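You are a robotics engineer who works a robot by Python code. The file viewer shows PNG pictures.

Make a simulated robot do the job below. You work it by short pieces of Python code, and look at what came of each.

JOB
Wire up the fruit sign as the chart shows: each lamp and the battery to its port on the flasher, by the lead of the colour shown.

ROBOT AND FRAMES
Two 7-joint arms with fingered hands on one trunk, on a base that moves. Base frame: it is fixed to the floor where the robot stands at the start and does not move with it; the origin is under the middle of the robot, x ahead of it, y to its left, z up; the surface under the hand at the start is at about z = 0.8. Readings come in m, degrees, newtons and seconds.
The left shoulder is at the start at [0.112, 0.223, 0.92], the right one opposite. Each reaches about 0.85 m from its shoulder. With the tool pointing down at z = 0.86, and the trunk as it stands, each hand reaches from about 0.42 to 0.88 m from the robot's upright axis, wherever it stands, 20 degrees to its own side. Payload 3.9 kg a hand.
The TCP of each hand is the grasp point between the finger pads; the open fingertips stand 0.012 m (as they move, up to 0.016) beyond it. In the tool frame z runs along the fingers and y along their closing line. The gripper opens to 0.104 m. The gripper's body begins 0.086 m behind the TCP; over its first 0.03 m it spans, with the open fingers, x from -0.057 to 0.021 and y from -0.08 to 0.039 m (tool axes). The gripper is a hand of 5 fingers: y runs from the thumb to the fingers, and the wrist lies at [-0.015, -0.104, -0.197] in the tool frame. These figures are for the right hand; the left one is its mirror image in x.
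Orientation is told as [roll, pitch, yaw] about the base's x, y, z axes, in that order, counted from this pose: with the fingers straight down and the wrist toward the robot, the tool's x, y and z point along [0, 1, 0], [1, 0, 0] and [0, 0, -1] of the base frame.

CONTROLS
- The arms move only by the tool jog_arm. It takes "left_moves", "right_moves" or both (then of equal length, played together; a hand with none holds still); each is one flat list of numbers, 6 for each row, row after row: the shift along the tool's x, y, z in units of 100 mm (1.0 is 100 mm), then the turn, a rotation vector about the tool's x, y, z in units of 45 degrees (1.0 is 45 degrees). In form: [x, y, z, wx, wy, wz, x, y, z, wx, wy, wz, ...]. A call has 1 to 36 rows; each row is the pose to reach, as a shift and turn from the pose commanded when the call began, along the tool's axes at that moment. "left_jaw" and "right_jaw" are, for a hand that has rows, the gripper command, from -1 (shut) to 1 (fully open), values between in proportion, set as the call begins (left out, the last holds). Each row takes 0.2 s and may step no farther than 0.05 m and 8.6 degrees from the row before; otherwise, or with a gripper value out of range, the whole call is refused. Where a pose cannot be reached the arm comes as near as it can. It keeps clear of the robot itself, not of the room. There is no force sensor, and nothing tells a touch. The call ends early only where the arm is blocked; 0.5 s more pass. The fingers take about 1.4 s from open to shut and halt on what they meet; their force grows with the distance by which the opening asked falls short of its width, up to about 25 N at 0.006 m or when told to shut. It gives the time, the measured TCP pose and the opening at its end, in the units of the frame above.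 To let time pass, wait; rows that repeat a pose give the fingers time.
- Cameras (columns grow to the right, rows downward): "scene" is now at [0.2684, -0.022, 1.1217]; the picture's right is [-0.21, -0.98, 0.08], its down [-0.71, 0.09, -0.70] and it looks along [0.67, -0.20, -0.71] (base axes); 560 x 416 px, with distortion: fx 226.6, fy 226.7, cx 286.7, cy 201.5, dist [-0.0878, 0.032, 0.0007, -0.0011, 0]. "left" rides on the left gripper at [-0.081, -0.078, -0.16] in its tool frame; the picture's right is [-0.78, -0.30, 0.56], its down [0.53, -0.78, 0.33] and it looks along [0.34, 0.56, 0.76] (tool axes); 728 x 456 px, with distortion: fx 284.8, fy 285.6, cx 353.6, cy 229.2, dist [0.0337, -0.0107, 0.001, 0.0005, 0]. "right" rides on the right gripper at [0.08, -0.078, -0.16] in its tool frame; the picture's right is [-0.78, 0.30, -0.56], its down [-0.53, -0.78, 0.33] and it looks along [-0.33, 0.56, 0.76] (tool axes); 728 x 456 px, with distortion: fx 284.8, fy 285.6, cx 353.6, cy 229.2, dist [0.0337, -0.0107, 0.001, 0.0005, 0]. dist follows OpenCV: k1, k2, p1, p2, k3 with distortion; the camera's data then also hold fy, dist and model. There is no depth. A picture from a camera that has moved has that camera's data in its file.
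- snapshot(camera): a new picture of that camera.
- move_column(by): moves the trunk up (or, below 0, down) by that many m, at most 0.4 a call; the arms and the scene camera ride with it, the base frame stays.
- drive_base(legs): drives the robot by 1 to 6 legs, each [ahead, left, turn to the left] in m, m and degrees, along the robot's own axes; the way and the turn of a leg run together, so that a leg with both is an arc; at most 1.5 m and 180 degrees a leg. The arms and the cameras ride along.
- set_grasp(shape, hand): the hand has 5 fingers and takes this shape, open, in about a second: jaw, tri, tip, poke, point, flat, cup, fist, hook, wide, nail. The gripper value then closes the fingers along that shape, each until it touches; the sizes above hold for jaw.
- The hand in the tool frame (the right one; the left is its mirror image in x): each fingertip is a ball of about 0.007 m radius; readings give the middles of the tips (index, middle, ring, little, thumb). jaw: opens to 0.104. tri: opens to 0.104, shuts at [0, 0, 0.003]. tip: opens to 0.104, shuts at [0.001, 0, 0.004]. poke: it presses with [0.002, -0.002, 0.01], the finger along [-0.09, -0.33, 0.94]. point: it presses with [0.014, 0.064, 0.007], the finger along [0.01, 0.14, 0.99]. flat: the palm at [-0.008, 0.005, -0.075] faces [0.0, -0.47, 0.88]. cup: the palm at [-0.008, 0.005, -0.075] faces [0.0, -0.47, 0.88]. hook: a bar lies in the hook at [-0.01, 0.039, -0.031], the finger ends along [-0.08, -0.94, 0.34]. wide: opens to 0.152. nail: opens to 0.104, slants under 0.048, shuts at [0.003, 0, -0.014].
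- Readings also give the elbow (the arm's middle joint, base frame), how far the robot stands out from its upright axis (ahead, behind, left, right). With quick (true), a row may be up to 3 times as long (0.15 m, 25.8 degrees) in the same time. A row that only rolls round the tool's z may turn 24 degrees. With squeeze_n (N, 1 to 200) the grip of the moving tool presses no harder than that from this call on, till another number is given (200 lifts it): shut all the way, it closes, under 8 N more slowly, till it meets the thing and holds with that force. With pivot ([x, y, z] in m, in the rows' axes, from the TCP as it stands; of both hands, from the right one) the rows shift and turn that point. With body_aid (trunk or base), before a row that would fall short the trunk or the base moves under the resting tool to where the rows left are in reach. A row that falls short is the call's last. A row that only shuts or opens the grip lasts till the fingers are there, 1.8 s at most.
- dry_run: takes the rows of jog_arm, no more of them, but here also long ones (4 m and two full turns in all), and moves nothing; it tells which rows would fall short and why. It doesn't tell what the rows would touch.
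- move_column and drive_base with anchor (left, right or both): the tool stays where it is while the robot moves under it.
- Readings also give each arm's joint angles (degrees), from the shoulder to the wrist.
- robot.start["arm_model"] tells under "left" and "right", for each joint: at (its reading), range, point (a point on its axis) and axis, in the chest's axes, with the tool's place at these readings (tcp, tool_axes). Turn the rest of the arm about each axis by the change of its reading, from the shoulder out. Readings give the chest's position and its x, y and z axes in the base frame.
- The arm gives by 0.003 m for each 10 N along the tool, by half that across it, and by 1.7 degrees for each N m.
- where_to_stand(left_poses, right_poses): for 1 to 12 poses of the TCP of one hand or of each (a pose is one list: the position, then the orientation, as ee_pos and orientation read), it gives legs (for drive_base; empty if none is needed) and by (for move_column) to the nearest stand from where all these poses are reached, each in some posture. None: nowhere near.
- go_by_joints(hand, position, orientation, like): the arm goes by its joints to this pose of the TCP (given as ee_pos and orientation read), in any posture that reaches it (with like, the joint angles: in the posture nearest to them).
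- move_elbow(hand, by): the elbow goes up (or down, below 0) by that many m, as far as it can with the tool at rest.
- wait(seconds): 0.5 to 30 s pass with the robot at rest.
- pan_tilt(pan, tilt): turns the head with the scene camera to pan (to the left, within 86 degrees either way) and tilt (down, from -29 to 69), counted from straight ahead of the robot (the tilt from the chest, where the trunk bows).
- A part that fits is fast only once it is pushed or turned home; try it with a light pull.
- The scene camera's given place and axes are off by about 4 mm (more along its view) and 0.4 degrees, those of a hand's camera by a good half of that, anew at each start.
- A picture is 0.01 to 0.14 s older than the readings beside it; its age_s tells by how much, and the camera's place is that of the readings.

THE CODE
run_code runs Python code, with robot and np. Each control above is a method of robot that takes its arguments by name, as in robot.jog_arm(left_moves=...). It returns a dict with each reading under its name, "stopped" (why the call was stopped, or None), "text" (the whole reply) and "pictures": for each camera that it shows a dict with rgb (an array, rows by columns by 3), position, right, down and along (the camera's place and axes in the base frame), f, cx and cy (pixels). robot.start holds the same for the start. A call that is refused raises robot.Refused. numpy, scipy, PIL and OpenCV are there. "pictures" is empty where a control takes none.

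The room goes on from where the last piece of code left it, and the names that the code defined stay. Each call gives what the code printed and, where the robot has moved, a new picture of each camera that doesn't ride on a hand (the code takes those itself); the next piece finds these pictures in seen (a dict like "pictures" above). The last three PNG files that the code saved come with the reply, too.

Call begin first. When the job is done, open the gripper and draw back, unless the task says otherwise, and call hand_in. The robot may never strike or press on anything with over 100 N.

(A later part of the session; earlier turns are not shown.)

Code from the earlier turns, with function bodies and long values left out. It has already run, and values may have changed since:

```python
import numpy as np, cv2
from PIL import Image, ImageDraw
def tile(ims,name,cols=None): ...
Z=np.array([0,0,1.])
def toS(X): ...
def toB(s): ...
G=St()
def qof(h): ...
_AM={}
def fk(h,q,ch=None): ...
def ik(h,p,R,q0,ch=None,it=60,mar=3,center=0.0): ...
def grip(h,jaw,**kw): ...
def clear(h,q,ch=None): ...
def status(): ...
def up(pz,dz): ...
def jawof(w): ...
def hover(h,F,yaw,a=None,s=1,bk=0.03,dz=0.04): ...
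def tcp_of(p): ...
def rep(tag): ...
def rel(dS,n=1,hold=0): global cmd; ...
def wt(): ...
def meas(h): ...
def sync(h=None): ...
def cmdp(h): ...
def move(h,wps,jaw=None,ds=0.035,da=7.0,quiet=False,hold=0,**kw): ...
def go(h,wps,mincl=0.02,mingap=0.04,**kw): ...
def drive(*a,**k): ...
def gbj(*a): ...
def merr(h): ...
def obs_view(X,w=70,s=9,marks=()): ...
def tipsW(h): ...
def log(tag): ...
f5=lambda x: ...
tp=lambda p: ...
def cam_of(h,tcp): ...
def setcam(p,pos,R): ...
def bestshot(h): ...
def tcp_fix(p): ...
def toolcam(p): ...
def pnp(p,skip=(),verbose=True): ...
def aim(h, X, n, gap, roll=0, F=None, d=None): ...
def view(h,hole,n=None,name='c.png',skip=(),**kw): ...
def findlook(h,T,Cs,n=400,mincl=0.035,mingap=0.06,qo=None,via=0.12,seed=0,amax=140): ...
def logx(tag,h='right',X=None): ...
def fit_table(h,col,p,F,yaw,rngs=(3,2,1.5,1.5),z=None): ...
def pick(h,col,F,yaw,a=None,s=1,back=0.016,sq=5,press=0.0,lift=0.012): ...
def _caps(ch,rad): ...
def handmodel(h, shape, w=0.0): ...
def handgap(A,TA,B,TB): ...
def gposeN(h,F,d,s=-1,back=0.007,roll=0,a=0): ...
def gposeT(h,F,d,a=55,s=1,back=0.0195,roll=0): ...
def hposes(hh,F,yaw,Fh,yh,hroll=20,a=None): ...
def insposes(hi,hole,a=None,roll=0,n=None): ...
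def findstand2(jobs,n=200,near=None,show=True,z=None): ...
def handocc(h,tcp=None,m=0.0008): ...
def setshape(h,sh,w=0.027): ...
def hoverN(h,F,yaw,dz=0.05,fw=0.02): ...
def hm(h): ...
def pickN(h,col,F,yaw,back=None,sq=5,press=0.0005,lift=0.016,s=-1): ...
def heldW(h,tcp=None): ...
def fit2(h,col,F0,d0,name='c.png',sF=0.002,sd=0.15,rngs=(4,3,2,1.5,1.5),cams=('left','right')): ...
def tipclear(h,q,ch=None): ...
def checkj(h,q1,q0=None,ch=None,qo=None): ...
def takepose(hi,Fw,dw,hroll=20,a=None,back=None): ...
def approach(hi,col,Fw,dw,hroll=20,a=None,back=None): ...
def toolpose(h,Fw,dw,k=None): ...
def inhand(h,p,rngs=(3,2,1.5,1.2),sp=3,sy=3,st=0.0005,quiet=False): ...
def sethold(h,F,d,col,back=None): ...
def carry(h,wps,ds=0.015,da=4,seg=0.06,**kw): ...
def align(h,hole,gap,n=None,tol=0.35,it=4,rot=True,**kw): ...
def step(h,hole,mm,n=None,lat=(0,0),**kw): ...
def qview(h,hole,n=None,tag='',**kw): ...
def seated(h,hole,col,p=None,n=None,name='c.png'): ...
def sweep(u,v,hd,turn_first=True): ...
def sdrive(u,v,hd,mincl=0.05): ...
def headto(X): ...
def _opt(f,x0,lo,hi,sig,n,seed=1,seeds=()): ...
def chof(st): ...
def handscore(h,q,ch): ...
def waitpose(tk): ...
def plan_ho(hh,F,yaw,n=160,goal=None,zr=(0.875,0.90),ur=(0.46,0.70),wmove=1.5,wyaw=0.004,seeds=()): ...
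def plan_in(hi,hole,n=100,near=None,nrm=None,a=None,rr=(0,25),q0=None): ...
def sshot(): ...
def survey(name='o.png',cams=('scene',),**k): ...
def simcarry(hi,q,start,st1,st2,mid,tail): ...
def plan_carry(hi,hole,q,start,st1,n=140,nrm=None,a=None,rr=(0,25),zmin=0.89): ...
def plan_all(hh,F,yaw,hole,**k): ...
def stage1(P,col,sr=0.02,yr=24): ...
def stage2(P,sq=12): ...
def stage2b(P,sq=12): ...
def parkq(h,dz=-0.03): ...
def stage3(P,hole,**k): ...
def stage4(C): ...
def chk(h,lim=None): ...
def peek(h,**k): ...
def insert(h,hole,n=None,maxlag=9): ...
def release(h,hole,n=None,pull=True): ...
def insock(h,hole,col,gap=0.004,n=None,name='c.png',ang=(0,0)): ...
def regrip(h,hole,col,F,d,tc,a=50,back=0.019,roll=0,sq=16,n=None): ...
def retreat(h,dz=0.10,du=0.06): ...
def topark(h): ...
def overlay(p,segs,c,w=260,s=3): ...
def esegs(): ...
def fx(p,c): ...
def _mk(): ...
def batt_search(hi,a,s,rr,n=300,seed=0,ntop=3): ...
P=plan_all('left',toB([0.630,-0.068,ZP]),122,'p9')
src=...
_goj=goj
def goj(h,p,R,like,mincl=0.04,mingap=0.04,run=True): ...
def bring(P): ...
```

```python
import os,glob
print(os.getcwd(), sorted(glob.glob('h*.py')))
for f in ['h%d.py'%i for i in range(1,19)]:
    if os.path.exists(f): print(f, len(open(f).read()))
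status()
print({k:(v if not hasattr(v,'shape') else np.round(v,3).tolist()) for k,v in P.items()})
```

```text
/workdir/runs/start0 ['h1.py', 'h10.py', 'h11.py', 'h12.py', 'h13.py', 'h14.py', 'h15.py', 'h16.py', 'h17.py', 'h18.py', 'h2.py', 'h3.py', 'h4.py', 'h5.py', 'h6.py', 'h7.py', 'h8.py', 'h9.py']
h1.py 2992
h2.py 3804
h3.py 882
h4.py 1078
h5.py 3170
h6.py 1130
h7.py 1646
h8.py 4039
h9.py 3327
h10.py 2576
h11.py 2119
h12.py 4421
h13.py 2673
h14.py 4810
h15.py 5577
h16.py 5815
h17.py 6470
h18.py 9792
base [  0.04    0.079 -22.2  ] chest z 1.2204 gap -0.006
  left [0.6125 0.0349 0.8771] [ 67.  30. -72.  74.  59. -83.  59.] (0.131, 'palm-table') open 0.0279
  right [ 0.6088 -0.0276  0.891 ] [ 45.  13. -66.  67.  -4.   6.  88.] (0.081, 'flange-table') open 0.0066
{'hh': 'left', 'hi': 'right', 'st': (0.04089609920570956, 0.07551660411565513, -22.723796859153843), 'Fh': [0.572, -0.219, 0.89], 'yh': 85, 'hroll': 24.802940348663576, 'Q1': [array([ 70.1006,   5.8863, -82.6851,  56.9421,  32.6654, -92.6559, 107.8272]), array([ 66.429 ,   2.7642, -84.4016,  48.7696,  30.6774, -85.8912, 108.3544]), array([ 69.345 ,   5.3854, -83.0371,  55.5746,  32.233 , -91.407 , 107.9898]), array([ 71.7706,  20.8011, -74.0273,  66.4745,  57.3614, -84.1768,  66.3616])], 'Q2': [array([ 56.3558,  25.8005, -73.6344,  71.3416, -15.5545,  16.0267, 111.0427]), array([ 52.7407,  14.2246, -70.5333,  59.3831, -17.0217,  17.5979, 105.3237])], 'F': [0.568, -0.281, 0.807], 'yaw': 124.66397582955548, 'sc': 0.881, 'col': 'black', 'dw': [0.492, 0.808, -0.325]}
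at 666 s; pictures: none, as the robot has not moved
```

View /workdir/runs/start0/h18.py

```text
     1	
     2	def stage1(P,col,sr=0.02,yr=24):
     3	    hh,hi=P['hh'],P['hi']; P['col']=col
     4	    b=basepose()
     5	    if np.hypot(b[0]-P['st'][0],b[1]-P['st'][1])>0.012 or abs(b[2]-P['st'][2])>1.5: sdrive(*P['st'])
     6	    setshape(hh,'nail',0.026); setshape(hi,'tri',0.026)
     7	    hv=hoverN(hh,P['F'],P['yaw'],dz=0.055); goj(hh,*up(hv,0.06),P['Q1'][0]); go(hh,hv)
     8	    P['F'],P['yaw']=locate(hh,col,P['F'],P['yaw'],sr,yr)
     9	def stage2(P,sq=12):
    10	    hh,hi,col=P['hh'],P['hi'],P['col']; HP,IP=hposes(hh,P['F'],P['yaw'],P['Fh'],P['yh'],P['hroll']); wt=waitpose(IP[1])
    11	    gaps=[handgap(hm(hh),q,hm(hi),wt)[0] for q in [cmdp(hh)]+HP[:3]+[x for x in interp(*HP[2],*HP[3],0.03,10,False)]]; print('  wait gaps',min(gaps))
    12	    def bring():
    13	        w2=up(wt,0.04)
    14	        if handgap(hm(hh),cmdp(hh),hm(hi),w2)[0]<15: w2=(wt[0]-wt[1][:,2]*0.03+Z*0.02,wt[1])
    15	        goj(hi,*w2,P['Q2'][0],mingap=-0.01,mincl=0.03); go(hi,wt,mingap=-0.05,quiet=True)
    16	    early=min(gaps)>12
    17	    if early: bring()
    18	    pickN(hh,col,P['F'],P['yaw'])
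    19	    go(hh,[HP[2],HP[3]],ds=0.012,da=4,mingap=-0.05); chk(hh); peek(hh,sp=5)
    20	    if not early: bring(); chk(hh)
    21	    stage2b(P,sq)
    22	def stage2b(P,sq=12):
    23	    hh,hi,col=P['hh'],P['hi'],P['col']
    24	    Fw,dw=fit2(hh,col,*heldW(hh),name='c.png'); ims=list(G.fims)
    25	    Fw,dw=approach(hi,col,Fw,dw,P['hroll'])
    26	    grip(hi,-1,squeeze_n=8); upd(robot.wait(seconds=0.5)); print('  taken: open',G.r[hi+'_opening']); chk(hi)
    27	    grip(hh,jawof(0.027)); G.held.pop(hh,None)
    28	    move(hh,(cmdp(hh)[0]+dw*0.035,None),ds=0.012,quiet=True); grip(hi,-1,squeeze_n=sq); upd(robot.wait(seconds=1.0))
    29	    Fw,dw=fit2(hh,col,Fw,dw,name=None); Fa,da=toolpose(hi,Fw,dw); ims+=G.fims
    30	    move(hh,(cmdp(hh)[0]+dw*0.012,None),ds=0.012,quiet=True)
    31	    Fw,dw=fit2(hh,col,Fw,dw,name=None); Fb,db=toolpose(hi,Fw,dw)
    32	    sethold(hi,(Fa+Fb)/2,unit(da+db),col); peek(hi); P['dw']=dw; tile(ims,'c.png',cols=2)
    33	def parkq(h,dz=-0.03):
    34	    p,R=up(parkpose(h),dz); return p,R
    35	def stage3(P,hole,**k):
    36	    hh,hi=P['hh'],P['hi']; dw=P['dw']; pc=cmdp(hh)[0]
    37	    go(hh,[(pc+dw*0.03+Z*0.04,None),(pc+dw*0.08+Z*0.14,None)],mingap=-0.05,quiet=True); goj(hh,*parkq(hh),[70,78,-35,128,76,-78,92])
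    38	    peek(hi); return plan_carry(hi,hole,qof(hi),cmdp(hi),basepose(),a=G.held[hi]['a']+3,**k)
    39	def stage4(C):
    40	    hi,hole,n=C['hi'],C['hole'],C['n']
    41	    carry(hi,[aim(hi,C['Fm'],dirS(C['ym']),0,C['roll']*0.5)])
    42	    if not C['same']:
    43	        o=other(hi); w=min(clear(o,qof(o),chof(np.array(basepose())*(1-t)+np.array(C['st'])*t)) for t in np.linspace(0,1,6))
    44	        if w[0]<0.04: raise Exception('idle arm %s'%(w,))
    45	        dt=C['st'][2]-basepose()[2]; b=basepose()
    46	        drive(*C['st'],anchor=hi,turn_first=abs(C['st'][2])<abs(b[2])); peek(hi)
    47	    carry(hi,[aim(hi,HOLE[hole]+Z*0.02,n,0.08,C['roll']),aim(hi,HOLE[hole],n,0.028,C['roll'])])
    48	    align(hi,hole,0.019,n,it=1); align(hi,hole,0.0125,n); print('  q',qof(hi).round(0),clear(hi,qof(hi)))
    49	
    50	TB_=0.019
    51	def chk(h,lim=None):
    52	    lim=(0.003 if G.r[h+'_shape']=='nail' else 0.0003) if lim is None else lim
    53	    if G.r[h+'_opening']<lim: raise Exception('plug lost: opening %.4f'%G.r[h+'_opening'])
    54	def peek(h,**k):
    55	    p=bestshot(h); F,d,E=inhand(h,p,**k); im=drawplug(toolcam(p),F,d,E,w=80,s=5); x=G.held[h]['x']
    56	    if E['ok'].sum()<18 or abs(x[0])>0.004 or np.degrees(np.abs(x[3:])).max()>14:
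    57	        im.save('bad.png'); raise Exception('plug moved in the hand')
    58	    chk(h); return im
    59	
    60	def insert(h,hole,n=None,maxlag=9):
    61	    G.sims=[]; L=qview(h,hole,n,tag='start'); l0=L['lag'][0]; x0=L['x'][0]; home=0; ok=False; stuck=0
    62	    for k in range(26):
    63	        lat=(0,0)
    64	        if L['gap']>10.3: lat=tuple(np.clip(-0.6*L['tip'][1:],-0.8,0.8))
    65	        g=L['gap']; L=step(h,hole,1.5,n,lat); lag=l0-L['lag'][0]
    66	        if L['gap']<1.5 and g-L['gap']<0.45:
    67	            home+=1
    68	            if home>=2: ok=True; break
    69	        if L['gap']>7.6 and lag>4: print('  blocked at the mouth'); break
    70	        if lag>maxlag or x0-L['x'][0]>0.005 or np.abs(L['tip'][1:]).max()>3: print('  too much lag, slip or drift'); break
    71	    G.l0=l0; tile(G.sims[-8:],'c.png',cols=4); print('  home' if ok else '  NOT home'); return ok
    72	def release(h,hole,n=None,pull=True):
    73	    n=NI if n is None else n; col=G.held[h]['col']; L=G.last
    74	    L=step(h,hole,-(G.l0-L['lag'][0])-0.5,n)
    75	    if pull:
    76	        g=L['gap']; L=step(h,hole,-2.0,n); print('  light pull: gap %.1f -> %.1f'%(g,L['gap']))
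    77	        if L['gap']>g+1.0: raise Exception('came loose')
    78	        step(h,hole,1.5,n)
    79	    grip(h,jawof(0.025)); G.filled.add(hole); H=G.held.pop(h); pc,Rc=cmdp(h)
    80	    u_=unit(np.cross(n,Rc[:,1])); u_*=np.sign(u_[2])
    81	    move(h,[(pc-n*0.008+u_*0.004,Rc),(pc-n*0.022+u_*0.022,Rc),(pc-n*0.06+u_*0.03+Z*0.012,Rc)],ds=0.01,quiet=True)
    82	    return seated(h,hole,col,n=n,name='s.png')
    83	
    84	def insock(h,hole,col,gap=0.004,n=None,name='c.png',ang=(0,0)):
    85	    n=NI if n is None else n; p,used=pnp(bestshot(h),skip=(hole,),verbose=False); X=HOLE[hole]; l=np.cross(Z,n)
    86	    def f(x):
    87	        d=unit(n+l*x[1]+Z*x[2]); return X-d*x[0]+l*x[3]+Z*x[4],d,PL['rb'],PL['lb']
    88	    x=np.array([gap,ang[0],ang[1],0,0]); tc=tcp_fix(p); c0=p['position']; occ=[o for o in handocc(h,tc,0.0003) if np.linalg.norm(o[0]-c0)<np.linalg.norm(X-n*0.015-c0)+0.004]
    89	    for rng in (5,4,3,2,1.5,1.2):
    90	        F,d=f(x)[:2]; e=edge_obs(p,F,d,PL['rb'],PL['lb'],rng,'lum' if col=='black' else 'chroma',occ)
    91	        def res(x):
    92	            m=proj(p,cyl_pts(c0,*f(x))[0]); z=(((m-e['xy'])*e['n']).sum(1)*e['w'])[e['ok']]/0.45; c=max(0.8,rng*0.7)
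    93	            return np.r_[np.sign(z)*c*np.sqrt(np.log1p((z/c)**2)),(x[0]-gap)/0.005,x[1]/0.05,x[2]/0.07,x[3]/0.0003,x[4]/0.0003]
    94	        s=least_squares(res,x,x_scale=0.001,max_nfev=20); x=s.x
    95	    F,d=f(x)[:2]; print('  in socket',hole,'gap %.1f'%(x[0]*1000),'tilt(left,up)',np.degrees(x[1:3]).round(1),'off',(x[3:]*1000).round(1),'n',e['ok'].sum(),'res',round(float(np.median(abs(s.fun[:-5]))*0.45),2),'holes',len(used))
    96	    G.vim=drawplug(p,F,d,e,w=90,s=7,extra=[proj(p,X)]); G.lastp=p
    97	    if name: tile([G.vim,Image.fromarray(p['rgb'])],name)
    98	    return F,d,tc,x[0]*1000
    99	
   100	def regrip(h,hole,col,F,d,tc,a=50,back=0.019,roll=0,sq=16,n=None):
   101	    n=NI if n is None else n
   102	    for k in range(3):
   103	        tk=gposeT(h,F,d,a,1,back,roll); pc,Rc=cmdp(h); e=tk[0]-tc[0]; dR=tk[1]@tc[1].T
   104	        print('  regrip err',(e@Fm*1000).round(1),round(np.degrees(Rot.from_matrix(dR).magnitude()),1))
   105	        if k and np.linalg.norm(e)<0.0009: break
   106	        go(h,(pc+e,dR@Rc),ds=0.004,da=4,quiet=True,mincl=0.012)
   107	        F,d,tc,g=insock(h,hole,col,float((HOLE[hole]-F)@n),n,name=None,ang=(d@np.cross(Z,n),d[2]))
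   108	    grip(h,-1,squeeze_n=7); upd(robot.wait(seconds=0.5))
   109	    F,d,tc,g=insock(h,hole,col,g/1000,n,name=None,ang=(d@np.cross(Z,n),d[2]))
   110	    ang=np.degrees(np.arccos(min(1,d@n)))
   111	    if ang>1.5:
   112	        dR=rv(np.cross(d,n),ang); pc,Rc=cmdp(h); piv=HOLE[hole]
   113	        move(h,(pc+piv+dR@(tc[0]-piv)-tc[0],dR@Rc),ds=0.002,da=2.5,quiet=True)
   114	        F,d,tc,g=insock(h,hole,col,g/1000,n,name=None)
   115	    grip(h,-1,squeeze_n=sq); upd(robot.wait(seconds=0.5))
   116	    F,d,tc,g=insock(h,hole,col,g/1000,n,ang=(d@np.cross(Z,n),d[2]))
   117	    sethold(h,tc[1].T@(F-tc[0]),tc[1].T@d,col,back); print('  a',round(G.held[h]['a']),'open',G.r[h+'_opening'],G.r[h+'_fingertips'][:2],G.r[h+'_fingertips'][4])
   118	
   119	AC=48.0; AI=52.0; HB=0.0065
   120	def retreat(h,dz=0.10,du=0.06):
   121	    pc,Rc=cmdp(h); s=toS(pc); go(h,[(pc-U*du+Z*0.02,None),(toB([s[0]-du-0.02,s[1],max(s[2]+dz,1.06)]),None)],quiet=True)
   122	
   123	def topark(h):
   124	    best=None; ch=chest()
   125	    for like in ([70,78,-35,128,76,-78,92],[45,60,-15,130,62,-88,85],[90,80,-55,128,80,-75,94]):
   126	        for dz in (-0.03,0.03):
   127	            p,R=parkq(h,dz); q,e=ik(h,p,R,like,mar=4); c=checkj(h,q); s=min(c['cl'][0],c['tip'],c['gap'],0.08)
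   128	            if e<0.002 and (best is None or s>best[0]+0.005): best=(s,p,R,q)
   129	    goj(h,*best[1:],mincl=0.035)
   130	
   131	from scipy.spatial import cKDTree
   132	def _mk():
   133	    FL,FR,TL,TR=map(np.array,([0.418,-0.365,0.805],[0.504,-0.602,0.805],[0.562,-0.307,1.076],[0.648,-0.543,1.074])); BL,BR=np.array([0.60,-0.305,0.80]),np.array([0.685,-0.54,0.80]); pts=[]
   134	    for a in np.linspace(0,1,26):
   135	        for b in np.linspace(0,1,32):
   136	            f=FL*(1-a)+FR*a; pts.append(f*(1-b)+(TL*(1-a)+TR*a)*b); pts.append((f*(1-b)+(BL*(1-a)+BR*a)*b)*[1,1,0]+[0,0,0.798])
   137	    for f,t in (([0.582,-0.353,0.805],[0.573,-0.355,1.05]),([0.634,-0.503,0.805],[0.625,-0.503,1.05])): pts+=list(np.linspace(f,t,30))
   138	    return cKDTree(np.array(pts))
   139	EAS=_mk()
   140	
   141	_goj=goj
   142	def goj(h,p,R,like,mincl=0.04,mingap=0.04,run=True):
   143	    q1,e=ik(h,p,R,like,mar=4)
   144	    if e>0.002: raise Exception('goj: out of reach %s'%q1.round(0))
   145	    ok=lambda c:min(c['cl'][0]-mincl,c['tip']-mincl+0.01,c['gap']-mingap,c['self']-0.0)
   146	    c=checkj(h,q1)
   147	    if ok(c)>=0.004: return _goj(h,p,R,like,mincl,mingap,run)
   148	    rs=np.random.RandomState(0); q0=qof(h); best=(ok(c)+0.003,None); rng=_AM[h][5]
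   149	    for k in range(150):
   150	        t=rs.uniform(0.3,0.75); qv=np.clip(q0+(q1-q0)*t+rs.randn(7)*[15,15,15,10,15,20,20],rng[:,0]+8,rng[:,1]-8)
   151	        pv,Rv,_,_=fk(h,qv)
   152	        if pv[2]<max(p[2],0.95) or clear(h,qv)[0]<0.06: continue
   153	        s=min(ok(checkj(h,qv)),ok(checkj(h,q1,qv)),0.03)-1e-5*np.abs(qv-q0-(q1-q0)*t).sum()
   154	        if s>best[0]: best=(s,qv)
   155	        if s>0.025: break
   156	    if best[1] is not None and best[0]>0:
   157	        pv,Rv,_,_=fk(h,best[1]); print('  via',toS(pv).round(2))
   158	        if run: _goj(h,pv,Rv,best[1],mincl,mingap)
   159	        else: return q1
   160	    return _goj(h,p,R,like,mincl,mingap,run)
   161	def bring(P):
   162	    hh,hi=P['hh'],P['hi']; HP,IP=hposes(hh,P['F'],P['yaw'],P['Fh'],P['yh'],P['hroll']); wt=waitpose(IP[1]); w2=up(wt,0.04)
   163	    if handgap(hm(hh),cmdp(hh),hm(hi),w2)[0]<25: w2=(wt[0]-wt[1][:,2]*0.03+Z*0.02,wt[1])
   164	    print('  bring gap',handgap(hm(hh),cmdp(hh),hm(hi),w2)[0])
   165	    goj(hi,*w2,P['Q2'][0],mingap=-0.01,mincl=0.03); go(hi,wt,mingap=-0.05,quiet=True)
   166	
```

View /workdir/runs/start0/h17.py

```text
     1	
     2	AI=62.0
     3	def _opt(f,x0,lo,hi,sig,n,seed=1,seeds=()):
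     4	    rs=np.random.RandomState(seed); lo,hi,sig=map(np.array,(lo,hi,sig)); res=[]
     5	    def tr(x):
     6	        r=f(x)
     7	        if r is not None: res.append((r[0],x,r[1]))
     8	    for x in [x0]+list(seeds): tr(np.clip(np.array(x,float),lo,hi))
     9	    for k in range(n//2): tr(lo+(hi-lo)*rs.rand(len(lo)))
    10	    for k in range(n):
    11	        res.sort(key=lambda r:-r[0]); b=res[min(len(res)-1,int(rs.rand()**3*3))][1]
    12	        tr(np.clip(b+sig*rs.randn(len(lo))*(rs.rand(len(lo))<0.6)*rs.choice([0.5,1,2]),lo,hi))
    13	    return max(res,key=lambda r:r[0])
    14	def chof(st): return stand(st[0],st[1],G.r['chest position'][2],st[2]-20.2)
    15	def handscore(h,q,ch):
    16	    S,rad,nm=spheres(h,q,ch); E=envd(S); return min((E['easel'][8:]-rad[8:]).min()-0.01,(E['sign'][8:]-rad[8:]).min(),(E['table'][8:]-rad[8:]).min()+0.005)/0.035
    17	def waitpose(tk): return (tk[0]-tk[1][:,2]*0.07,tk[1])
    18	def plan_ho(hh,F,yaw,n=160,goal=None,zr=(0.875,0.90),ur=(0.46,0.70),wmove=1.5,wyaw=0.004,seeds=()):
    19	    hi=other(hh); s=toS(F); sg=1 if hh=='left' else -1; near=basepose()
    20	    def build(x):
    21	        Fh=toB([x[3],x[4],x[5]]); HP,IP=hposes(hh,F,yaw,Fh,x[6],x[7]); return Fh,HP,[waitpose(IP[1]),IP[1]]
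    22	    def f(x):
    23	        if not stand_ok(*x[:3]): return None
    24	        Fh,HP,IP=build(x); ch=chof(x[:3])
    25	        s2,Q2=evalstand(hi,IP,x[:3],None,QI+[-20,0,0,10,-60,-10,0])
    26	        if s2>-0.4:
    27	            s1,Q1=evalstand(hh,HP,x[:3],None,QH)
    28	            if s1>-0.4: s1=min(s1,min(handscore(hh,q,ch) for q in Q1),min(handscore(hi,q,ch) for q in Q2))
    29	        else: s1,Q1=s2,None
    30	        c=wmove*np.hypot(x[3]-s[0],x[4]-s[1])+wyaw*abs(x[6]-yaw)+0.15*np.hypot(x[0]-near[0],x[1]-near[1])+0.0007*abs(x[2]-near[2])
    31	        if goal is not None: c+=0.3*abs(x[4]-goal)
    32	        return min(s1,s2,0.85)-c,(min(s1,s2),Q1,Q2)
    33	    yc=np.clip(yaw*sg,50,110)*sg; uc=np.clip(s[0],*ur)
    34	    lo=[-0.15,-0.4,-45,ur[0],max(s[1]-0.25,-0.2),zr[0],min(sg*20,sg*140),15]; hi_=[0.24,0.45,45,ur[1],min(s[1]+0.25,0.45),zr[1],max(sg*20,sg*140),30]
    35	    x0=[near[0],near[1],near[2],uc,s[1],0.885,yc,20]
    36	    sd=[[uc-0.5,s[1]-sg*dv,sg*hd,uc,s[1],0.885,yc,20] for dv in (-0.1,0,0.1) for hd in (0,15,30)]+list(seeds)
    37	    _,x,(sc,Q1,Q2)=_opt(f,x0,lo,hi_,[0.025,0.04,6,0.02,0.025,0.005,7,4],n,seeds=sd)
    38	    Fh,HP,IP=build(x); ch=chof(x[:3]); print('handover stand',x[:3].round(3),'at',x[3:6].round(3),'yaw',round(x[6]),'hroll',round(x[7]),'score',round(sc,2))
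    39	    for h,QQ in ((hh,Q1),(hi,Q2)):
    40	        for q in (QQ or []): print('    ',h,q.round(0),clear(h,q,ch))
    41	    return dict(hh=hh,hi=hi,st=tuple(float(v) for v in x[:3]),Fh=Fh,yh=float(x[6]),hroll=float(x[7]),Q1=Q1,Q2=Q2,F=F,yaw=yaw,sc=sc)
    42	def plan_in(hi,hole,n=100,near=None,nrm=None,a=None,rr=(0,25),q0=None):
    43	    sg=1 if hi=='right' else -1; near=basepose() if near is None else near; v=toS(HOLE[hole])[1]
    44	    def f(x):
    45	        if not stand_ok(*x[:3]): return None
    46	        s,Q=evalstand(hi,insposes(hi,hole,a or AI,sg*x[3],nrm),x[:3],None,QI if q0 is None else q0)
    47	        if s>-0.4: s=min(s,min(handscore(hi,q,chof(x[:3])) for q in Q))
    48	        return min(s,0.9)-0.3*np.hypot(x[0]-near[0],x[1]-near[1])-0.002*abs(x[2]-near[2])-0.003*abs(x[3]),(s,Q)
    49	    _,x,(sc,Q)=_opt(f,list(near)+[rr[0]],[-0.1,-0.42,-45,rr[0]],[0.25,0.45,45,rr[1]],[0.025,0.04,6,5],n,seeds=[[0.1,v+sg*0.22,0,10],[0.1,v+sg*0.1,sg*15,10]])
    50	    ch=chof(x[:3]); print('insert stand',x[:3].round(3),'roll',round(x[3]),'score',round(sc,2))
    51	    for q in Q: print('    ',hi,q.round(0),clear(hi,q,ch))
    52	    return dict(hi=hi,st=tuple(float(v) for v in x[:3]),roll=sg*float(x[3]),Q=Q,hole=hole,sc=sc)
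    53	
    54	HE['scene']=np.array([0,0,0,-2.8/226,-0.9/226,0])
    55	def sshot():
    56	    p=snap('scene'); p['hand']='scene'; return fix(p)
    57	def survey(name='o.png',cams=('scene',),**k):
    58	    a=dict(u0=0.33,u1=0.98,v0=-0.62,v1=0.6,res=0.00085,z=0.805); a.update(k); ims=[]
    59	    for c in cams: ims.append(ortho(sshot() if c=='scene' else bestshot(c),**a))
    60	    tile(ims,name,cols=1)
    61	def simcarry(hi,q,start,st1,st2,mid,tail):
    62	    ch=chof(st1); Q,w,mm=track(hi,[mid],q,start,ch)
    63	    if w>0.002: return -0.5-w,None
    64	    f=lambda x,ch:min(qscore(hi,x,ch),handscore(hi,x,ch)+0.3)
    65	    sc=min(f(x,ch) for x in Q[1::2]+[Q[-1]]); q=Q[-1]; QQ=[q]; a=np.array(st1); b=np.array(st2)
    66	    if np.abs(a-b).max()>1e-6:
    67	        for t in (0.25,0.5,0.75,1):
    68	            ch=chof(a+(b-a)*t); q,e=ik(hi,*mid,q,ch,it=20,mar=0)
    69	            if e>0.002: return -0.45-e,None
    70	            sc=min(sc,f(q,ch))
    71	    QQ.append(q); p=mid
    72	    for w_ in tail:
    73	        Q,w,mm=track(hi,[w_],q,p,ch)
    74	        if w>0.002: return -0.4-w,None
    75	        sc=min([sc]+[f(x,ch) for x in Q[1::2]+[Q[-1]]]); q=Q[-1]; QQ.append(q); p=w_
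    76	    return sc,QQ
    77	def plan_carry(hi,hole,q,start,st1,n=140,nrm=None,a=None,rr=(0,25),zmin=0.89):
    78	    sg=1 if hi=='right' else -1; v=toS(HOLE[hole])[1]; s0=toS(start[0]); st1=np.array(st1); a=a or AI; zt=HOLE[hole][2]
    79	    def build(x): return gposeT(hi,toB([x[4],x[5],x[6]]),dirS(x[7]),a,1,TB_,sg*x[3]*0.5),insposes(hi,hole,a,sg*x[3],nrm)
    80	    def f(x):
    81	        same=np.hypot(x[0]-st1[0],x[1]-st1[1])<0.02 and abs(x[2]-st1[2])<3; st2=st1 if same else x[:3]
    82	        if not stand_ok(*st2) and not same: return None
    83	        mid,tail=build(x); s,Q=simcarry(hi,q,start,st1,st2,mid,tail)
    84	        det=np.hypot(x[4]-s0[0],x[5]-s0[1])+np.hypot(x[4]-0.74,x[5]-v)-np.hypot(s0[0]-0.74,s0[1]-v)
    85	        return min(s,0.8)-0.25*np.hypot(st2[0]-st1[0],st2[1]-st1[1])-0.001*abs(st2[2]-st1[2])-0.003*abs(x[3])-0.05*(not same)-1.0*det,(s,Q,st2)
    86	    vm=(v+s0[1])/2; um=(s0[0]+0.72)/2; zm=max(zmin,zt)
    87	    sd=[[0.1,v+sg*0.22,0,rr[0]+5,um,vm,zm,sg*35],[0.1,v+sg*0.1,sg*15,rr[0]+5,um,vm,zm,sg*35],[0.05,v-sg*0.05,sg*38,rr[0]+5,um,vm,zm,sg*40]]
    88	    _,x,(sc,Q,st2)=_opt(f,list(st1)+[rr[0],um,vm,zm,sg*40],[-0.1,-0.42,-45,rr[0],0.5,min(v,s0[1])-0.05,zmin,-70],[0.25,0.45,45,rr[1],0.73,max(v,s0[1])+0.05,zm+0.03,70],[0.025,0.04,6,5,0.02,0.03,0.01,8],n,seeds=sd)
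    89	    print('carry: stand',np.round(st2,3),'roll',round(x[3]),'mid',x[4:7].round(3),round(x[7]),'score',round(sc,2))
    90	    for k,q_ in enumerate(Q or []): print('    ',hi,q_.round(0),clear(hi,q_,chof(st2 if k else st1)))
    91	    return dict(hi=hi,hole=hole,st=tuple(float(t) for t in st2),same=bool(np.allclose(st2,st1)),roll=sg*float(x[3]),Fm=toB(x[4:7]),ym=float(x[7]),sc=sc,Q=Q,n=NI if nrm is None else nrm)
    92	def plan_all(hh,F,yaw,hole,**k):
    93	    P=plan_ho(hh,F,yaw,goal=toS(HOLE[hole])[1],**k); HP,IP=hposes(hh,F,yaw,P['Fh'],P['yh'],P['hroll'])
    94	    C=plan_carry(P['hi'],hole,P['Q2'][-1],IP[1],P['st'],n=100); return P
    95	
```

View /workdir/runs/start0/h16.py

```text
     1	
     2	def inhand(h,p,rngs=(3,2,1.5,1.2),sp=3,sy=3,st=0.0005,quiet=False):
     3	    H=G.held[h]; F0,d0=H['F'],H['d']; pc=toolcam(p); occ=handocc(h,(np.zeros(3),np.eye(3)),m=0.0003)
     4	    lat=unit(np.array([0,1.,0])-d0*d0[1]); upv=np.cross(d0,lat); P0=F0-d0*H['back']; x=H.get('x',np.zeros(5)); c0=pc['position']
     5	    def f(x):
     6	        d=Rot.from_rotvec(lat*x[3]+upv*x[4]).as_matrix()@d0
     7	        return P0+lat*x[1]+upv*x[2]+d*(H['back']+x[0]),d
     8	    for rng in rngs:
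     9	        F,d=f(x); e=edge_obs(pc,F,d,PL['rb'],PL['lb'],rng,'lum' if H['col']=='black' else 'chroma',[o for o in occ if np.linalg.norm(o[0]-c0)<np.linalg.norm(P0-c0)+0.004])
    10	        def res(x):
    11	            F,d=f(x); m=proj(pc,cyl_pts(c0,F,d,PL['rb'],PL['lb'])[0]); z=(((m-e['xy'])*e['n']).sum(1)*e['w'])[e['ok']]/0.45
    12	            c=max(0.8,rng*0.7); z=np.sign(z)*c*np.sqrt(np.log1p((z/c)**2))
    13	            return np.r_[z,x[0]/0.003,x[1]/st,x[2]/st,x[3]/np.radians(sp),x[4]/np.radians(sy)]
    14	        s=least_squares(res,x,x_scale=0.001,max_nfev=20); x=s.x
    15	    F,d=f(x); H['x']=x; H['Fc'],H['dc']=F,d
    16	    if not quiet: print('  inhand dx',(x[:3]*1000).round(1),'rot',np.degrees(x[3:]).round(1),'n',e['ok'].sum(),'res',round(float(np.median(abs(s.fun[:-5]))*0.45),2),'open',G.r[h+'_opening'])
    17	    return F,d,e
    18	def peek(h,**k):
    19	    p=bestshot(h); F,d,E=inhand(h,p,**k); chk(h); return drawplug(toolcam(p),F,d,E,w=80,s=5)
    20	def sethold(h,F,d,col,back=None):
    21	    G.held[h]=dict(F=F,d=d,back=TB_ if back is None else back,col=col,a=float(np.degrees(np.arctan2(d[2],abs(d[0])))),s=1)
    22	def carry(h,wps,ds=0.015,da=4,seg=0.06,**kw):
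    23	    ims=[]
    24	    c=check(h,wps); print('  carry check',c)
    25	    if c['err']>0.004 or c['cl'][0]<kw.get('mincl',0.02) or c['gap']<kw.get('mingap',0.04): raise Exception('unsafe')
    26	    for w in wps:
    27	        for p,R in interp(*cmdp(h),*w,ds=seg,da=25,ease=False):
    28	            move(h,(p,R),ds=ds,da=da,quiet=True); ims.append(peek(h))
    29	    tile(ims[-8:],'carry.png',cols=4); print('  t',G.r['clock'],qof(h).round(0))
    30	
    31	def align(h,hole,gap,n=None,tol=0.35,it=4,rot=True,**kw):
    32	    n=NI if n is None else n; X=HOLE[hole]
    33	    for k in range(it+1):
    34	        (pt,Rt),Fw,dw=view(h,hole,n,name=None,**kw); chk(h)
    35	        tip=Fw+dw*PL['lp']; e=X-n*(gap-PL['lp'])-tip; el=e-n*(e@n); ang=np.degrees(np.arccos(min(1,dw@n)))
    36	        if (np.linalg.norm(el)*1000<tol and abs(e@n)<0.001 and (ang<2 or not rot)) or k==it: break
    37	        pc,Rc=cmdp(h); dR=np.eye(3)
    38	        if rot and ang>1.2: dR=rv(np.cross(dw,n),ang)
    39	        if k>0: e=e*0.8
    40	        tgt=(pc+(tip+e+dR@(pt-tip))-pt,dR@Rc); c=check(h,[tgt])
    41	        if c['cl'][0]<0.008 or c['err']>0.002: raise Exception('unsafe %s'%c)
    42	        move(h,tgt,ds=0.005,da=2.5,quiet=True)
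    43	    tile([G.vim,G.vraw],'c.png'); return np.linalg.norm(el)*1000
    44	
    45	def step(h,hole,mm,n=None,lat=(0,0),**kw):
    46	    n=NI if n is None else n; pc,Rc=cmdp(h)
    47	    move(h,(pc+(n*mm+np.cross(Z,n)*lat[0]+Z*lat[1])/1000,Rc),ds=0.0015,quiet=True)
    48	    return qview(h,hole,n,tag='%+.1f'%mm,**kw)
    49	def qview(h,hole,n=None,tag='',**kw):
    50	    n=NI if n is None else n
    51	    p,used=pnp(bestshot(h),skip=(hole,),verbose=False); F,d,E=inhand(h,p,quiet=True,**kw); pt,Rt=tcp_fix(p); Fw,dw=pt+Rt@F,Rt@d; X=HOLE[hole]
    52	    B=np.array([n,np.cross(Z,n),Z]).T; tip=(Fw+dw*PL['lp']-X)@B*1000; x=G.held[h]['x']; gap=float((X-Fw)@n*1000); lag=(pt-cmdp(h)[0])@B*1000
    53	    print('  ',tag,'gap %.1f'%gap,'tip',tip[1:].round(1),'dir',np.degrees((dw@B)[1:]).round(1),'lag',lag.round(1),'slip',(x[:3]*1000).round(1),np.degrees(x[3:]).round(1),'holes',len(used),'n',E['ok'].sum(),'open',G.r[h+'_opening'])
    54	    G.sims.append(drawplug(p,Fw,dw,E,w=80,s=5,extra=[proj(p,X)])); G.lastp=p; G.last=dict(gap=gap,tip=tip,lag=lag,x=x.copy(),Fw=Fw,dw=dw,tcp=(pt,Rt))
    55	    return G.last
    56	G.sims=[]
    57	
    58	def seated(h,hole,col,p=None,n=None,name='c.png'):
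    59	    n=NI if n is None else n
    60	    p,used=pnp(p or bestshot(h),verbose=False); X=HOLE[hole]
    61	    f=lambda x:(X-n*x[0]+np.cross(Z,n)*x[1]+Z*x[2],n,PL['rb'],PL['lb'])
    62	    x,s,E=fitplug([p],[0.0005,0,0],f,prior=lambda x:np.array([x[1]/0.0001,x[2]/0.0001]),mode='lum' if col=='black' else 'chroma',rngs=(4,3,2,1.5),occl=handocc(h,tcp_fix(p)))
    63	    print('  seated?',hole,col,'gap %.1f'%(x[0]*1000),'n',E[0]['ok'].sum(),'res',round(float(np.median(abs(s.fun[:-2]))*0.25),2),'holes',len(used))
    64	    im=drawplug(p,f(x)[0],n,E[0],w=80,s=6)
    65	    if name: tile([im,Image.fromarray(p['rgb'])],name)
    66	    return im
    67	
    68	def sweep(u,v,hd,turn_first=True):
    69	    b=np.array(basepose()); e=np.array([u,v,hd]); mid=np.array([b[0],b[1],hd]) if turn_first else np.array([u,v,b[2]])
    70	    cp,cR=chest(); x,y,h0=G.r['robot x, y, heading']; Rz0=rv(Z,h0); cl=Rz0.T@(cp-[x,y,0]); cRl=Rz0.T@cR; worst=(9,'')
    71	    for a,c in ((b,mid),(mid,e)):
    72	        for t in np.linspace(0,1,12):
    73	            s=a+(c-a)*t; Rz=rv(Z,s[2]-20.2); ch=(toB([s[0],s[1],0])+Rz@cl,Rz@cRl)
    74	            for h in ('left','right'):
    75	                k=clear(h,qof(h),ch); worst=min(worst,(k[0],h+' '+k[1]),(round(tipclear(h,qof(h),ch)+0.01,3),h+' tip'))
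    76	            if np.linalg.norm(LEGS-s[:2],axis=1).min()<0.39: worst=min(worst,(-1,'legs'))
    77	    return worst
    78	def sdrive(u,v,hd,mincl=0.05):
    79	    o=[(sweep(u,v,hd,tf),tf) for tf in (True,False)]; (w,tf)=max(o,key=lambda x:x[0][0]); print('  sweep',w)
    80	    if w[0]<mincl: raise Exception('drive unsafe %s'%(o,))
    81	    drive(u,v,hd,turn_first=tf)
    82	def survey(name='o.png',cams=('scene',),**k):
    83	    a=dict(u0=0.33,u1=0.98,v0=-0.62,v1=0.6,res=0.00085,z=0.804); a.update(k); ims=[]
    84	    for c in cams: ims.append(ortho(snap('scene') if c=='scene' else bestshot(c),**a))
    85	    tile(ims,name,cols=1)
    86	def headto(X):
    87	    x,y,hd=G.r['robot x, y, heading']; c=chest()[0]+[0,0,0.3]; d=np.array(X)-c
    88	    pan=np.degrees(np.arctan2(d[1],d[0]))-hd; tilt=np.degrees(np.arctan2(-d[2],np.hypot(d[0],d[1])))
    89	    upd(robot.pan_tilt(pan=float(np.clip(pan,-80,80)),tilt=float(np.clip(tilt-3,-25,66))))
    90	
```

View /workdir/runs/start0/h15.py

```text
     1	
     2	def hm(h):
     3	    T=np.array(G.r[h+'_fingertips']); return handmodel(h,G.r[h+'_shape'],max((T[0][1]-T[4][1]-0.024)/2,-0.001))
     4	def pickN(h,col,F,yaw,back=None,sq=5,press=0.0005,lift=0.016,s=-1):
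     5	    back=HB if back is None else back; ims=[]; G.held.pop(h,None)
     6	    pk=gposeN(h,F,dirS(yaw),s,back); off=cmdp(h)[0]-meas(h)[0]
     7	    move(h,[(pk[0]+off+Z*0.03,pk[1]),(pk[0]+off+Z*0.009,pk[1])],quiet=True,ds=0.02)
     8	    p=bestshot(h); F,yaw,E,res=fit_table(h,col,p,F,yaw,(4,3,2,1.5)); pt,Rt=tcp_fix(p); ims.append(drawplug(p,F,dirS(yaw),E,w=80,s=5))
     9	    pk=gposeN(h,F,dirS(yaw),s,back); off=cmdp(h)[0]-pt; print('  near: F',toS(F),round(yaw,1),'res',round(res,2),'n',E['ok'].sum(),'off',(off@Fm*1000).round(1))
    10	    if res>0.3 or E['ok'].sum()<15: tile(ims,'pick.png'); raise Exception('bad fit')
    11	    move(h,(pk[0]+off-Z*press,pk[1]),ds=0.003,quiet=True); z1=tcp_fix(bestshot(h))[0][2]-pk[0][2]
    12	    grip(h,-1,squeeze_n=sq); upd(robot.wait(seconds=0.5))
    13	    p=bestshot(h); pt,Rt=tcp_fix(p); z2=pt[2]-pk[0][2]
    14	    c=pt+Rt@np.array([0.003*(1 if h=='right' else -1),-0.001,-0.0135]); l=np.cross(Z,dirS(yaw)); F0=F+l*((c-F)@l)
    15	    F,yaw,E,res=fit_table(h,col,p,F0,yaw); ims.append(drawplug(p,F,dirS(yaw),E,w=80,s=5))
    16	    bk=float((F-c)@dirS(yaw))
    17	    G.held[h]=dict(F=Rt.T@(F-pt),d=Rt.T@dirS(yaw),back=bk,col=col,a=0,s=s,op=G.r[h+'_opening'])
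    18	    print('  closed: heights',round(z1*1000,1),round(z2*1000,1),'open',G.r[h+'_opening'],'back',round(bk*1000,1),'res',round(res,2),'n',E['ok'].sum())
    19	    move(h,up(cmdp(h),lift),ds=0.006,quiet=True)
    20	    p=bestshot(h); Fh,dh,E=inhand(h,p,sp=5); ims.append(drawplug(toolcam(p),Fh,dh,E,w=80,s=5)); G.ims=ims
    21	    tile(ims,'pick.png'); chk(h)
    22	def chk(h,lim=0.003):
    23	    if G.r[h+'_opening']<lim: raise Exception('plug lost: opening %.4f'%G.r[h+'_opening'])
    24	def heldW(h,tcp=None):
    25	    pt,Rt=tcp or meas(h); H=G.held[h]; return pt+Rt@H.get('Fc',H['F']),Rt@H.get('dc',H['d'])
    26	def fit2(h,col,F0,d0,name='c.png',sF=0.002,sd=0.15,rngs=(4,3,2,1.5,1.5),cams=('left','right')):
    27	    ps=[bestshot(k) for k in cams]; occ=handocc('left',meas('left'))+handocc('right',meas('right'))
    28	    e1=unit(np.cross(d0,Z)); e2=np.cross(e1,d0); x=np.zeros(5+2*len(ps))
    29	    def f(x): return F0+x[:3],unit(d0+e1*x[3]+e2*x[4])
    30	    mode='lum' if col=='black' else 'chroma'
    31	    for rng in rngs:
    32	        F,d=f(x); E=[]; sh=lambda x,i:setcam(ps[i],ps[i]['position']+camR(ps[i])[:,:2]@x[5+2*i:7+2*i],camR(ps[i]))
    33	        for i,p in enumerate(ps):
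    34	            c=p['position']; D=np.linalg.norm(F-d*0.014-c)
    35	            E.append(edge_obs(sh(x,i),F,d,PL['rb'],PL['lb'],rng,mode,[o for o in occ if np.linalg.norm(o[0]-c)<D+0.03 and np.linalg.norm(np.cross(o[0]-c,unit(F-d*0.014-c)))<0.04]))
    36	        def res(x):
    37	            F,d=f(x); r=[]
    38	            for i,e in enumerate(E):
    39	                q=sh(x,i); m=proj(q,cyl_pts(q['position'],F,d,PL['rb'],PL['lb'])[0]); z=(((m-e['xy'])*e['n']).sum(1)*e['w'])[e['ok']]/0.35
    40	                c=max(1,rng*0.8); r.append(np.sign(z)*c*np.sqrt(np.log1p((z/c)**2)))
    41	            return np.concatenate(r+[x[:3]/sF,x[3:5]/sd,x[5:]/0.0005])
    42	        s=least_squares(res,x,x_scale=0.001,max_nfev=20); x=s.x
    43	    F,d=f(x); print('  fit2 F',toS(F),'dF',(x[:3]@Fm*1000).round(1),'yaw',round(np.degrees(np.arctan2(d@V,d@U)),1),'pitch',round(np.degrees(np.arcsin(d[2])),1),'n',[int(e['ok'].sum()) for e in E],'res',round(float(np.median(abs(s.fun[:-len(x)]))*0.35),2),'shifts',(x[5:]*1000).round(1))
    44	    G.ps=[sh(x,i) for i in range(len(ps))]; G.fims=[drawplug(q,F,d,e,w=90,s=6) for q,e in zip(G.ps,E)]
    45	    if name: tile(G.fims,name)
    46	    return F,d
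    47	
    48	def tipclear(h,q,ch=None):
    49	    p,R,_,_=fk(h,q,ch); return min(float(d.min()) for d in envd(p[None]).values())-0.035
    50	def checkj(h,q1,q0=None,ch=None,qo=None):
    51	    q0=qof(h) if q0 is None else q0; qo=qof(other(h)) if qo is None else qo; n=int(np.abs(q1-q0).max()/6)+2
    52	    Q=[q0+(q1-q0)*t for t in np.linspace(0,1,n)]; ch=ch or chest()
    53	    return dict(cl=min(clear(h,q,ch) for q in Q),tip=round(min(tipclear(h,q,ch) for q in Q),3),gap=min(armgap(q,qo,ch) if h=='left' else armgap(qo,q,ch) for q in Q),self=round(min(selfd(h,q,ch) for q in Q),3))
    54	def goj(h,p,R,like,mincl=0.04,mingap=0.04,run=True):
    55	    q,e=ik(h,p,R,like,mar=4); c=checkj(h,q); print('  goj',h,q.round(0),round(e,4),c)
    56	    if e>0.002 or c['cl'][0]<mincl or c['tip']<mincl-0.01 or c['gap']<mingap: raise Exception('unsafe joint move')
    57	    if run: gbj(h,p,R,q)
    58	    return q
    59	
    60	def takepose(hi,Fw,dw,hroll=20,a=None,back=None):
    61	    sg=1 if hi=='left' else -1
    62	    return gposeT(hi,Fw,dw,AC if a is None else a,1,TB_ if back is None else back,roll=(58-hroll)*sg)
    63	def approach(hi,col,Fw,dw,hroll=20,a=None,back=None):
    64	    hh=other(hi)
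    65	    for k,dist in enumerate((0.022,0.0)):
    66	        tk=takepose(hi,Fw,dw,hroll,a,back); off=cmdp(hi)[0]-(tcp_fix(G.ps[1 if hi=='right' else 0])[0])
    67	        tgt=(tk[0]-tk[1][:,2]*dist,tk[1]); g=handgap(hm(hh),meas(hh),hm(hi),tgt); print('  gap',g[0])
    68	        if g[0]<-1.5: raise Exception('hands too near %s'%(g,))
    69	        move(hi,(tgt[0]+off,tgt[1]),ds=0.015 if dist else 0.006,da=4,quiet=True); chk(hh)
    70	        Fw,dw=fit2(hh,col,Fw,dw,name=None,sF=0.0015,sd=0.08)
    71	    tk=takepose(hi,Fw,dw,hroll,a,back); pt,Rt=tcp_fix(G.ps[1 if hi=='right' else 0]); e=tk[0]-pt
    72	    print('  take err (tool)',(e@Rt*1000).round(1))
    73	    if np.linalg.norm(e)>0.0012:
    74	        move(hi,(cmdp(hi)[0]+e,None),quiet=True); Fw,dw=fit2(hh,col,Fw,dw,name=None,sF=0.0015,sd=0.08)
    75	        tk=takepose(hi,Fw,dw,hroll,a,back); pt,Rt=tcp_fix(G.ps[1 if hi=='right' else 0]); print('  take err (tool)',((tk[0]-pt)@Rt*1000).round(1))
    76	    tile(G.fims,'c.png'); return Fw,dw
    77	
```

View /workdir/runs/start0/h14.py

```text
     1	
     2	def _caps(ch,rad):
     3	    P=[];Rr=[]
     4	    for a,b,ra,rb in zip(ch[:-1],ch[1:],rad[:-1],rad[1:]):
     5	        n=max(2,int(np.linalg.norm(np.array(b)-a)/0.004))
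     6	        for t in np.linspace(0,1,n): P.append(np.array(a)*(1-t)+np.array(b)*t); Rr.append(ra*(1-t)+rb*t)
     7	    return P,Rr
     8	def handmodel(h,shape,w=0.0):
     9	    # w: extra half opening beyond a held plug
    10	    C=[]
    11	    if shape=='nail':
    12	        C.append(([(0.003,0.012+w,-0.014),(0.004,0.029+w,-0.016),(0.008,0.043+w*.6,-0.035),(0.012,0.028,-0.072)],[0.0075,0.008,0.008,0.01]))
    13	        C.append(([(0.003,-0.013-w,-0.015),(0.003,-0.036-w,-0.022),(0.002,-0.040-w*.5,-0.052),(0.0,-0.028,-0.088)],[0.0085,0.009,0.011,0.014]))
    14	    else:
    15	        xi=0.009 if shape=='tri' else 0.001
    16	        C.append(([(xi,0.011+w,0.004),(xi*.8+0.002,0.022+w,-0.013),(0.01,0.030+w*.6,-0.037),(0.012,0.026,-0.072)],[0.007,0.0075,0.008,0.01]))
    17	        C.append(([(0,-0.013-w,0.003),(0,-0.024-w,-0.022),(0,-0.031-w*.5,-0.051),(0,-0.027,-0.088)],[0.008,0.009,0.011,0.014]))
    18	    if shape=='tri': C.append(([(-0.009,0.011+w,0.004),(-0.009,0.022+w,-0.013),(-0.009,0.030+w*.6,-0.037),(-0.009,0.028,-0.072)],[0.007,0.0075,0.008,0.01]))
    19	    else: C.append(([(-0.009,-0.004,-0.047),(-0.009,0.003,-0.033),(-0.009,0.029,-0.035),(-0.009,0.028,-0.072)],[0.007,0.0075,0.008,0.01]))
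    20	    C.append(([(-0.025,-0.008,-0.054),(-0.025,0.002,-0.040),(-0.026,0.027,-0.039),(-0.028,0.027,-0.075)],[0.007,0.0075,0.008,0.01]))
    21	    C.append(([(-0.037,-0.008,-0.062),(-0.04,0.002,-0.048),(-0.043,0.022,-0.049),(-0.046,0.022,-0.08)],[0.007,0.007,0.0075,0.01]))
    22	    for x in (0.006,-0.016,-0.04): C.append(([(x,0.02,-0.083),(x*0.8-0.003,-0.03,-0.11)],[0.017,0.022]))
    23	    C.append(([(-0.015,-0.045,-0.118),(-0.015,-0.075,-0.158),(-0.015,-0.104,-0.197)],[0.034,0.034,0.046]))
    24	    C.append(([(0.01,-0.07,-0.15),(0.075,-0.085,-0.168)],[0.007,0.007])); C.append(([(0.083,-0.084,-0.168),(0.086,-0.087,-0.172)],[0.021,0.021]))
    25	    P=[];Rr=[]
    26	    for c,r_ in C:
    27	        a,b=_caps(c,r_); P+=a; Rr+=b
    28	    return np.array(P)*[1 if h=='right' else -1,1,1],np.array(Rr)
    29	def handgap(A,TA,B,TB):
    30	    a=A[0]@TA[1].T+TA[0]; b=B[0]@TB[1].T+TB[0]
    31	    D=np.linalg.norm(a[:,None]-b[None],axis=2)-A[1][:,None]-B[1][None]; i,j=np.unravel_index(D.argmin(),D.shape)
    32	    return round(float(D[i,j])*1000,1),A[0][i].round(3),B[0][j].round(3)
    33	def gposeN(h,F,d,s=-1,back=0.007,roll=0,a=0):
    34	    R=gR(h,d,a,s,roll); g=np.array([0.003*(1 if h=='right' else -1),-0.0005,-0.0135]); return np.array(F)-unit(d)*back-R@g,R
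    35	def gposeT(h,F,d,a=55,s=1,back=0.0195,roll=0):
    36	    R=gR(h,d,a,s,roll); g=np.array([0,-0.001,0.0035]); return np.array(F)-unit(d)*back-R@g,R
    37	
    38	AC=55.0; HB=0.007; TB_=0.0195
    39	def hposes(hh,F,yaw,Fh,yh,hroll=20,a=None):
    40	    a=AC if a is None else a; hi=other(hh); sg=1 if hh=='right' else -1
    41	    pk=gposeN(hh,F,dirS(yaw),back=HB); ho=gposeN(hh,Fh,dirS(yh),back=HB,roll=-hroll*sg)
    42	    tk=gposeT(hi,Fh,dirS(yh),a,1,TB_,roll=(58-hroll)*sg)
    43	    return [up(pk,0.05),pk,up(pk,0.04),ho],[(tk[0]-tk[1][:,2]*0.05,tk[1]),tk]
    44	def insposes(hi,hole,a=None,roll=0,n=None):
    45	    n=NI if n is None else n; a=AC if a is None else a
    46	    return [gposeT(hi,HOLE[hole]-n*0.08+Z*0.02,n,a,1,TB_,roll),gposeT(hi,HOLE[hole],n,a,1,TB_,roll)]
    47	QH=np.array([70,35,-85,100,40,-85,80.]); QI=np.array([45,45,-55,105,15,-55,125.])
    48	def findstand2(jobs,n=200,near=None,show=True,z=None):
    49	    rs=np.random.RandomState(1); res=[]; near=basepose() if near is None else near
    50	    def tr(st):
    51	        if not stand_ok(*st): return
    52	        sc=9; A=[]
    53	        for h,poses,q0 in jobs:
    54	            s,QQ=evalstand(h,poses,st,z,q0); sc=min(sc,s); A.append(QQ)
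    55	            if sc<-0.4: break
    56	        res.append((min(sc,1.0)-0.15*np.hypot(st[0]-near[0],st[1]-near[1])-0.001*abs(st[2]-near[2]),sc,st,A))
    57	    tr(tuple(near))
    58	    for k in range(n): tr((rs.uniform(-0.15,0.24),rs.uniform(-0.35,0.5),rs.uniform(-45,45)))
    59	    for k in range(n//2):
    60	        b=max(res,key=lambda r:r[0])[2]; tr((b[0]+rs.randn()*0.025,b[1]+rs.randn()*0.04,b[2]+rs.randn()*6))
    61	    res.sort(key=lambda r:-r[0]); _,sc,st,A=res[0]; ch=stand(st[0],st[1],z or G.r['chest position'][2],st[2]-20.2)
    62	    if show:
    63	        print('stand',np.round(st,3),'score',round(sc,2))
    64	        for (h,_,_),QQ in zip(jobs,A):
    65	            for q in QQ: print('   ',h,q.round(0),clear(h,q,ch),round(selfd(h,q,ch),3))
    66	    return tuple(float(x) for x in st),A
    67	
    68	def handocc(h,tcp=None,m=0.0008):
    69	    p,R=tcp or pose(h); sh=G.r[h+'_shape']; T=np.array(G.r[h+'_fingertips']); w=(T[0][1]-T[4][1]-0.024)/2
    70	    P,rad=handmodel(h,sh,max(w,-0.001)); k=(P[:,2]>-0.06)
    71	    return [(p+R@c,r_+m) for c,r_ in zip(P[k],rad[k])]
    72	def setshape(h,sh,w=0.027):
    73	    if G.r[h+'_shape']!=sh: upd(robot.set_grasp(shape=sh,hand=h))
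    74	    grip(h,jawof(w),squeeze_n=200)
    75	def hoverN(h,F,yaw,dz=0.05,fw=0.02):
    76	    p,R=gposeN(h,F,dirS(yaw),back=HB); return (p+dirS(yaw)*fw+Z*dz,R)
    77	
```

```python
Fw,dw=fit2('left','black',*heldW('right'))
F,d=toolpose('right',Fw,dw); print(F,d,np.degrees(np.arctan2(d[2],abs(d[0]))))
print(G.r['right_fingertips'])
tile([Image.fromarray(G.ps[0]['rgb']),Image.fromarray(G.ps[1]['rgb'])],'d.png')
import inspect
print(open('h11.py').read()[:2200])
```

```text
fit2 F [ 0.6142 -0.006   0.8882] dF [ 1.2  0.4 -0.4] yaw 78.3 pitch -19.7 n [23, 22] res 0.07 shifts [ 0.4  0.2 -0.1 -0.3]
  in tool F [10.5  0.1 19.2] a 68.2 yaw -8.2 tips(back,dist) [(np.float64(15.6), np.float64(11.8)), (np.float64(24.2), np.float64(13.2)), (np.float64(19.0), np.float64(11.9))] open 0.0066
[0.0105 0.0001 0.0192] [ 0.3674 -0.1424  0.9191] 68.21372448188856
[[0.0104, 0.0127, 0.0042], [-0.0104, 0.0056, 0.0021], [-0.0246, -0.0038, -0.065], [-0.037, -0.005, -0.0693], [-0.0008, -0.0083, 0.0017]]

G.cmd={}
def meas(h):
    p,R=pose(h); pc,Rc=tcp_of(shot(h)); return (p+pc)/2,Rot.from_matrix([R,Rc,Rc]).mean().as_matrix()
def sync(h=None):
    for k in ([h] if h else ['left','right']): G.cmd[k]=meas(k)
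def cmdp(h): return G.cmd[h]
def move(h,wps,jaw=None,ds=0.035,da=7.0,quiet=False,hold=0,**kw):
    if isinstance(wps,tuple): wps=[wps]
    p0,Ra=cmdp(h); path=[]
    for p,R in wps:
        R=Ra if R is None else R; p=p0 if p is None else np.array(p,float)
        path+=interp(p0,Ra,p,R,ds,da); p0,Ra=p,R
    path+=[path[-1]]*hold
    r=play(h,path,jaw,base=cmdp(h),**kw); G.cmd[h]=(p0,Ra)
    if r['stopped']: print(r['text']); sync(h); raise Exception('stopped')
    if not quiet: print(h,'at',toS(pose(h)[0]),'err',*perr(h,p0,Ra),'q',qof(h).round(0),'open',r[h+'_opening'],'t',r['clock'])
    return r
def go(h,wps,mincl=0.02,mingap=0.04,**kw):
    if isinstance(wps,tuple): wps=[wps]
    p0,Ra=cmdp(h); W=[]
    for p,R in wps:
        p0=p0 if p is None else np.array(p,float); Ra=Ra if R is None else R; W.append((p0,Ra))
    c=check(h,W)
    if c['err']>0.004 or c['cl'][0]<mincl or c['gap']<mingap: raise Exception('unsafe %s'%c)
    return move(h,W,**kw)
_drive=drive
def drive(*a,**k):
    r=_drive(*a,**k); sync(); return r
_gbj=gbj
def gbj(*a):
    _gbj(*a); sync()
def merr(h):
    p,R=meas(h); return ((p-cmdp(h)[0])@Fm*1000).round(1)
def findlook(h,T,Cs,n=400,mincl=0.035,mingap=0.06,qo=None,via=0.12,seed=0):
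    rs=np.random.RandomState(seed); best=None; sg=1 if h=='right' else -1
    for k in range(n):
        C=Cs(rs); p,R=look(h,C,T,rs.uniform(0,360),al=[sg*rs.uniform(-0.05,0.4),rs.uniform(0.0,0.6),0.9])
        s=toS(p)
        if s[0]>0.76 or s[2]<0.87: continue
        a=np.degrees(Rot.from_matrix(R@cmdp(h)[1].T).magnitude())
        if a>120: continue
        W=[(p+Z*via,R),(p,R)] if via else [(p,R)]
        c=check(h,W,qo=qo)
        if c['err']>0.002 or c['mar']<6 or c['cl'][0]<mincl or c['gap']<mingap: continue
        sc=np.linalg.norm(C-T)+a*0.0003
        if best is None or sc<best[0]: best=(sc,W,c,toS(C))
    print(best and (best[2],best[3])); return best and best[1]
at 666 s; pictures: c.png, d.png
```

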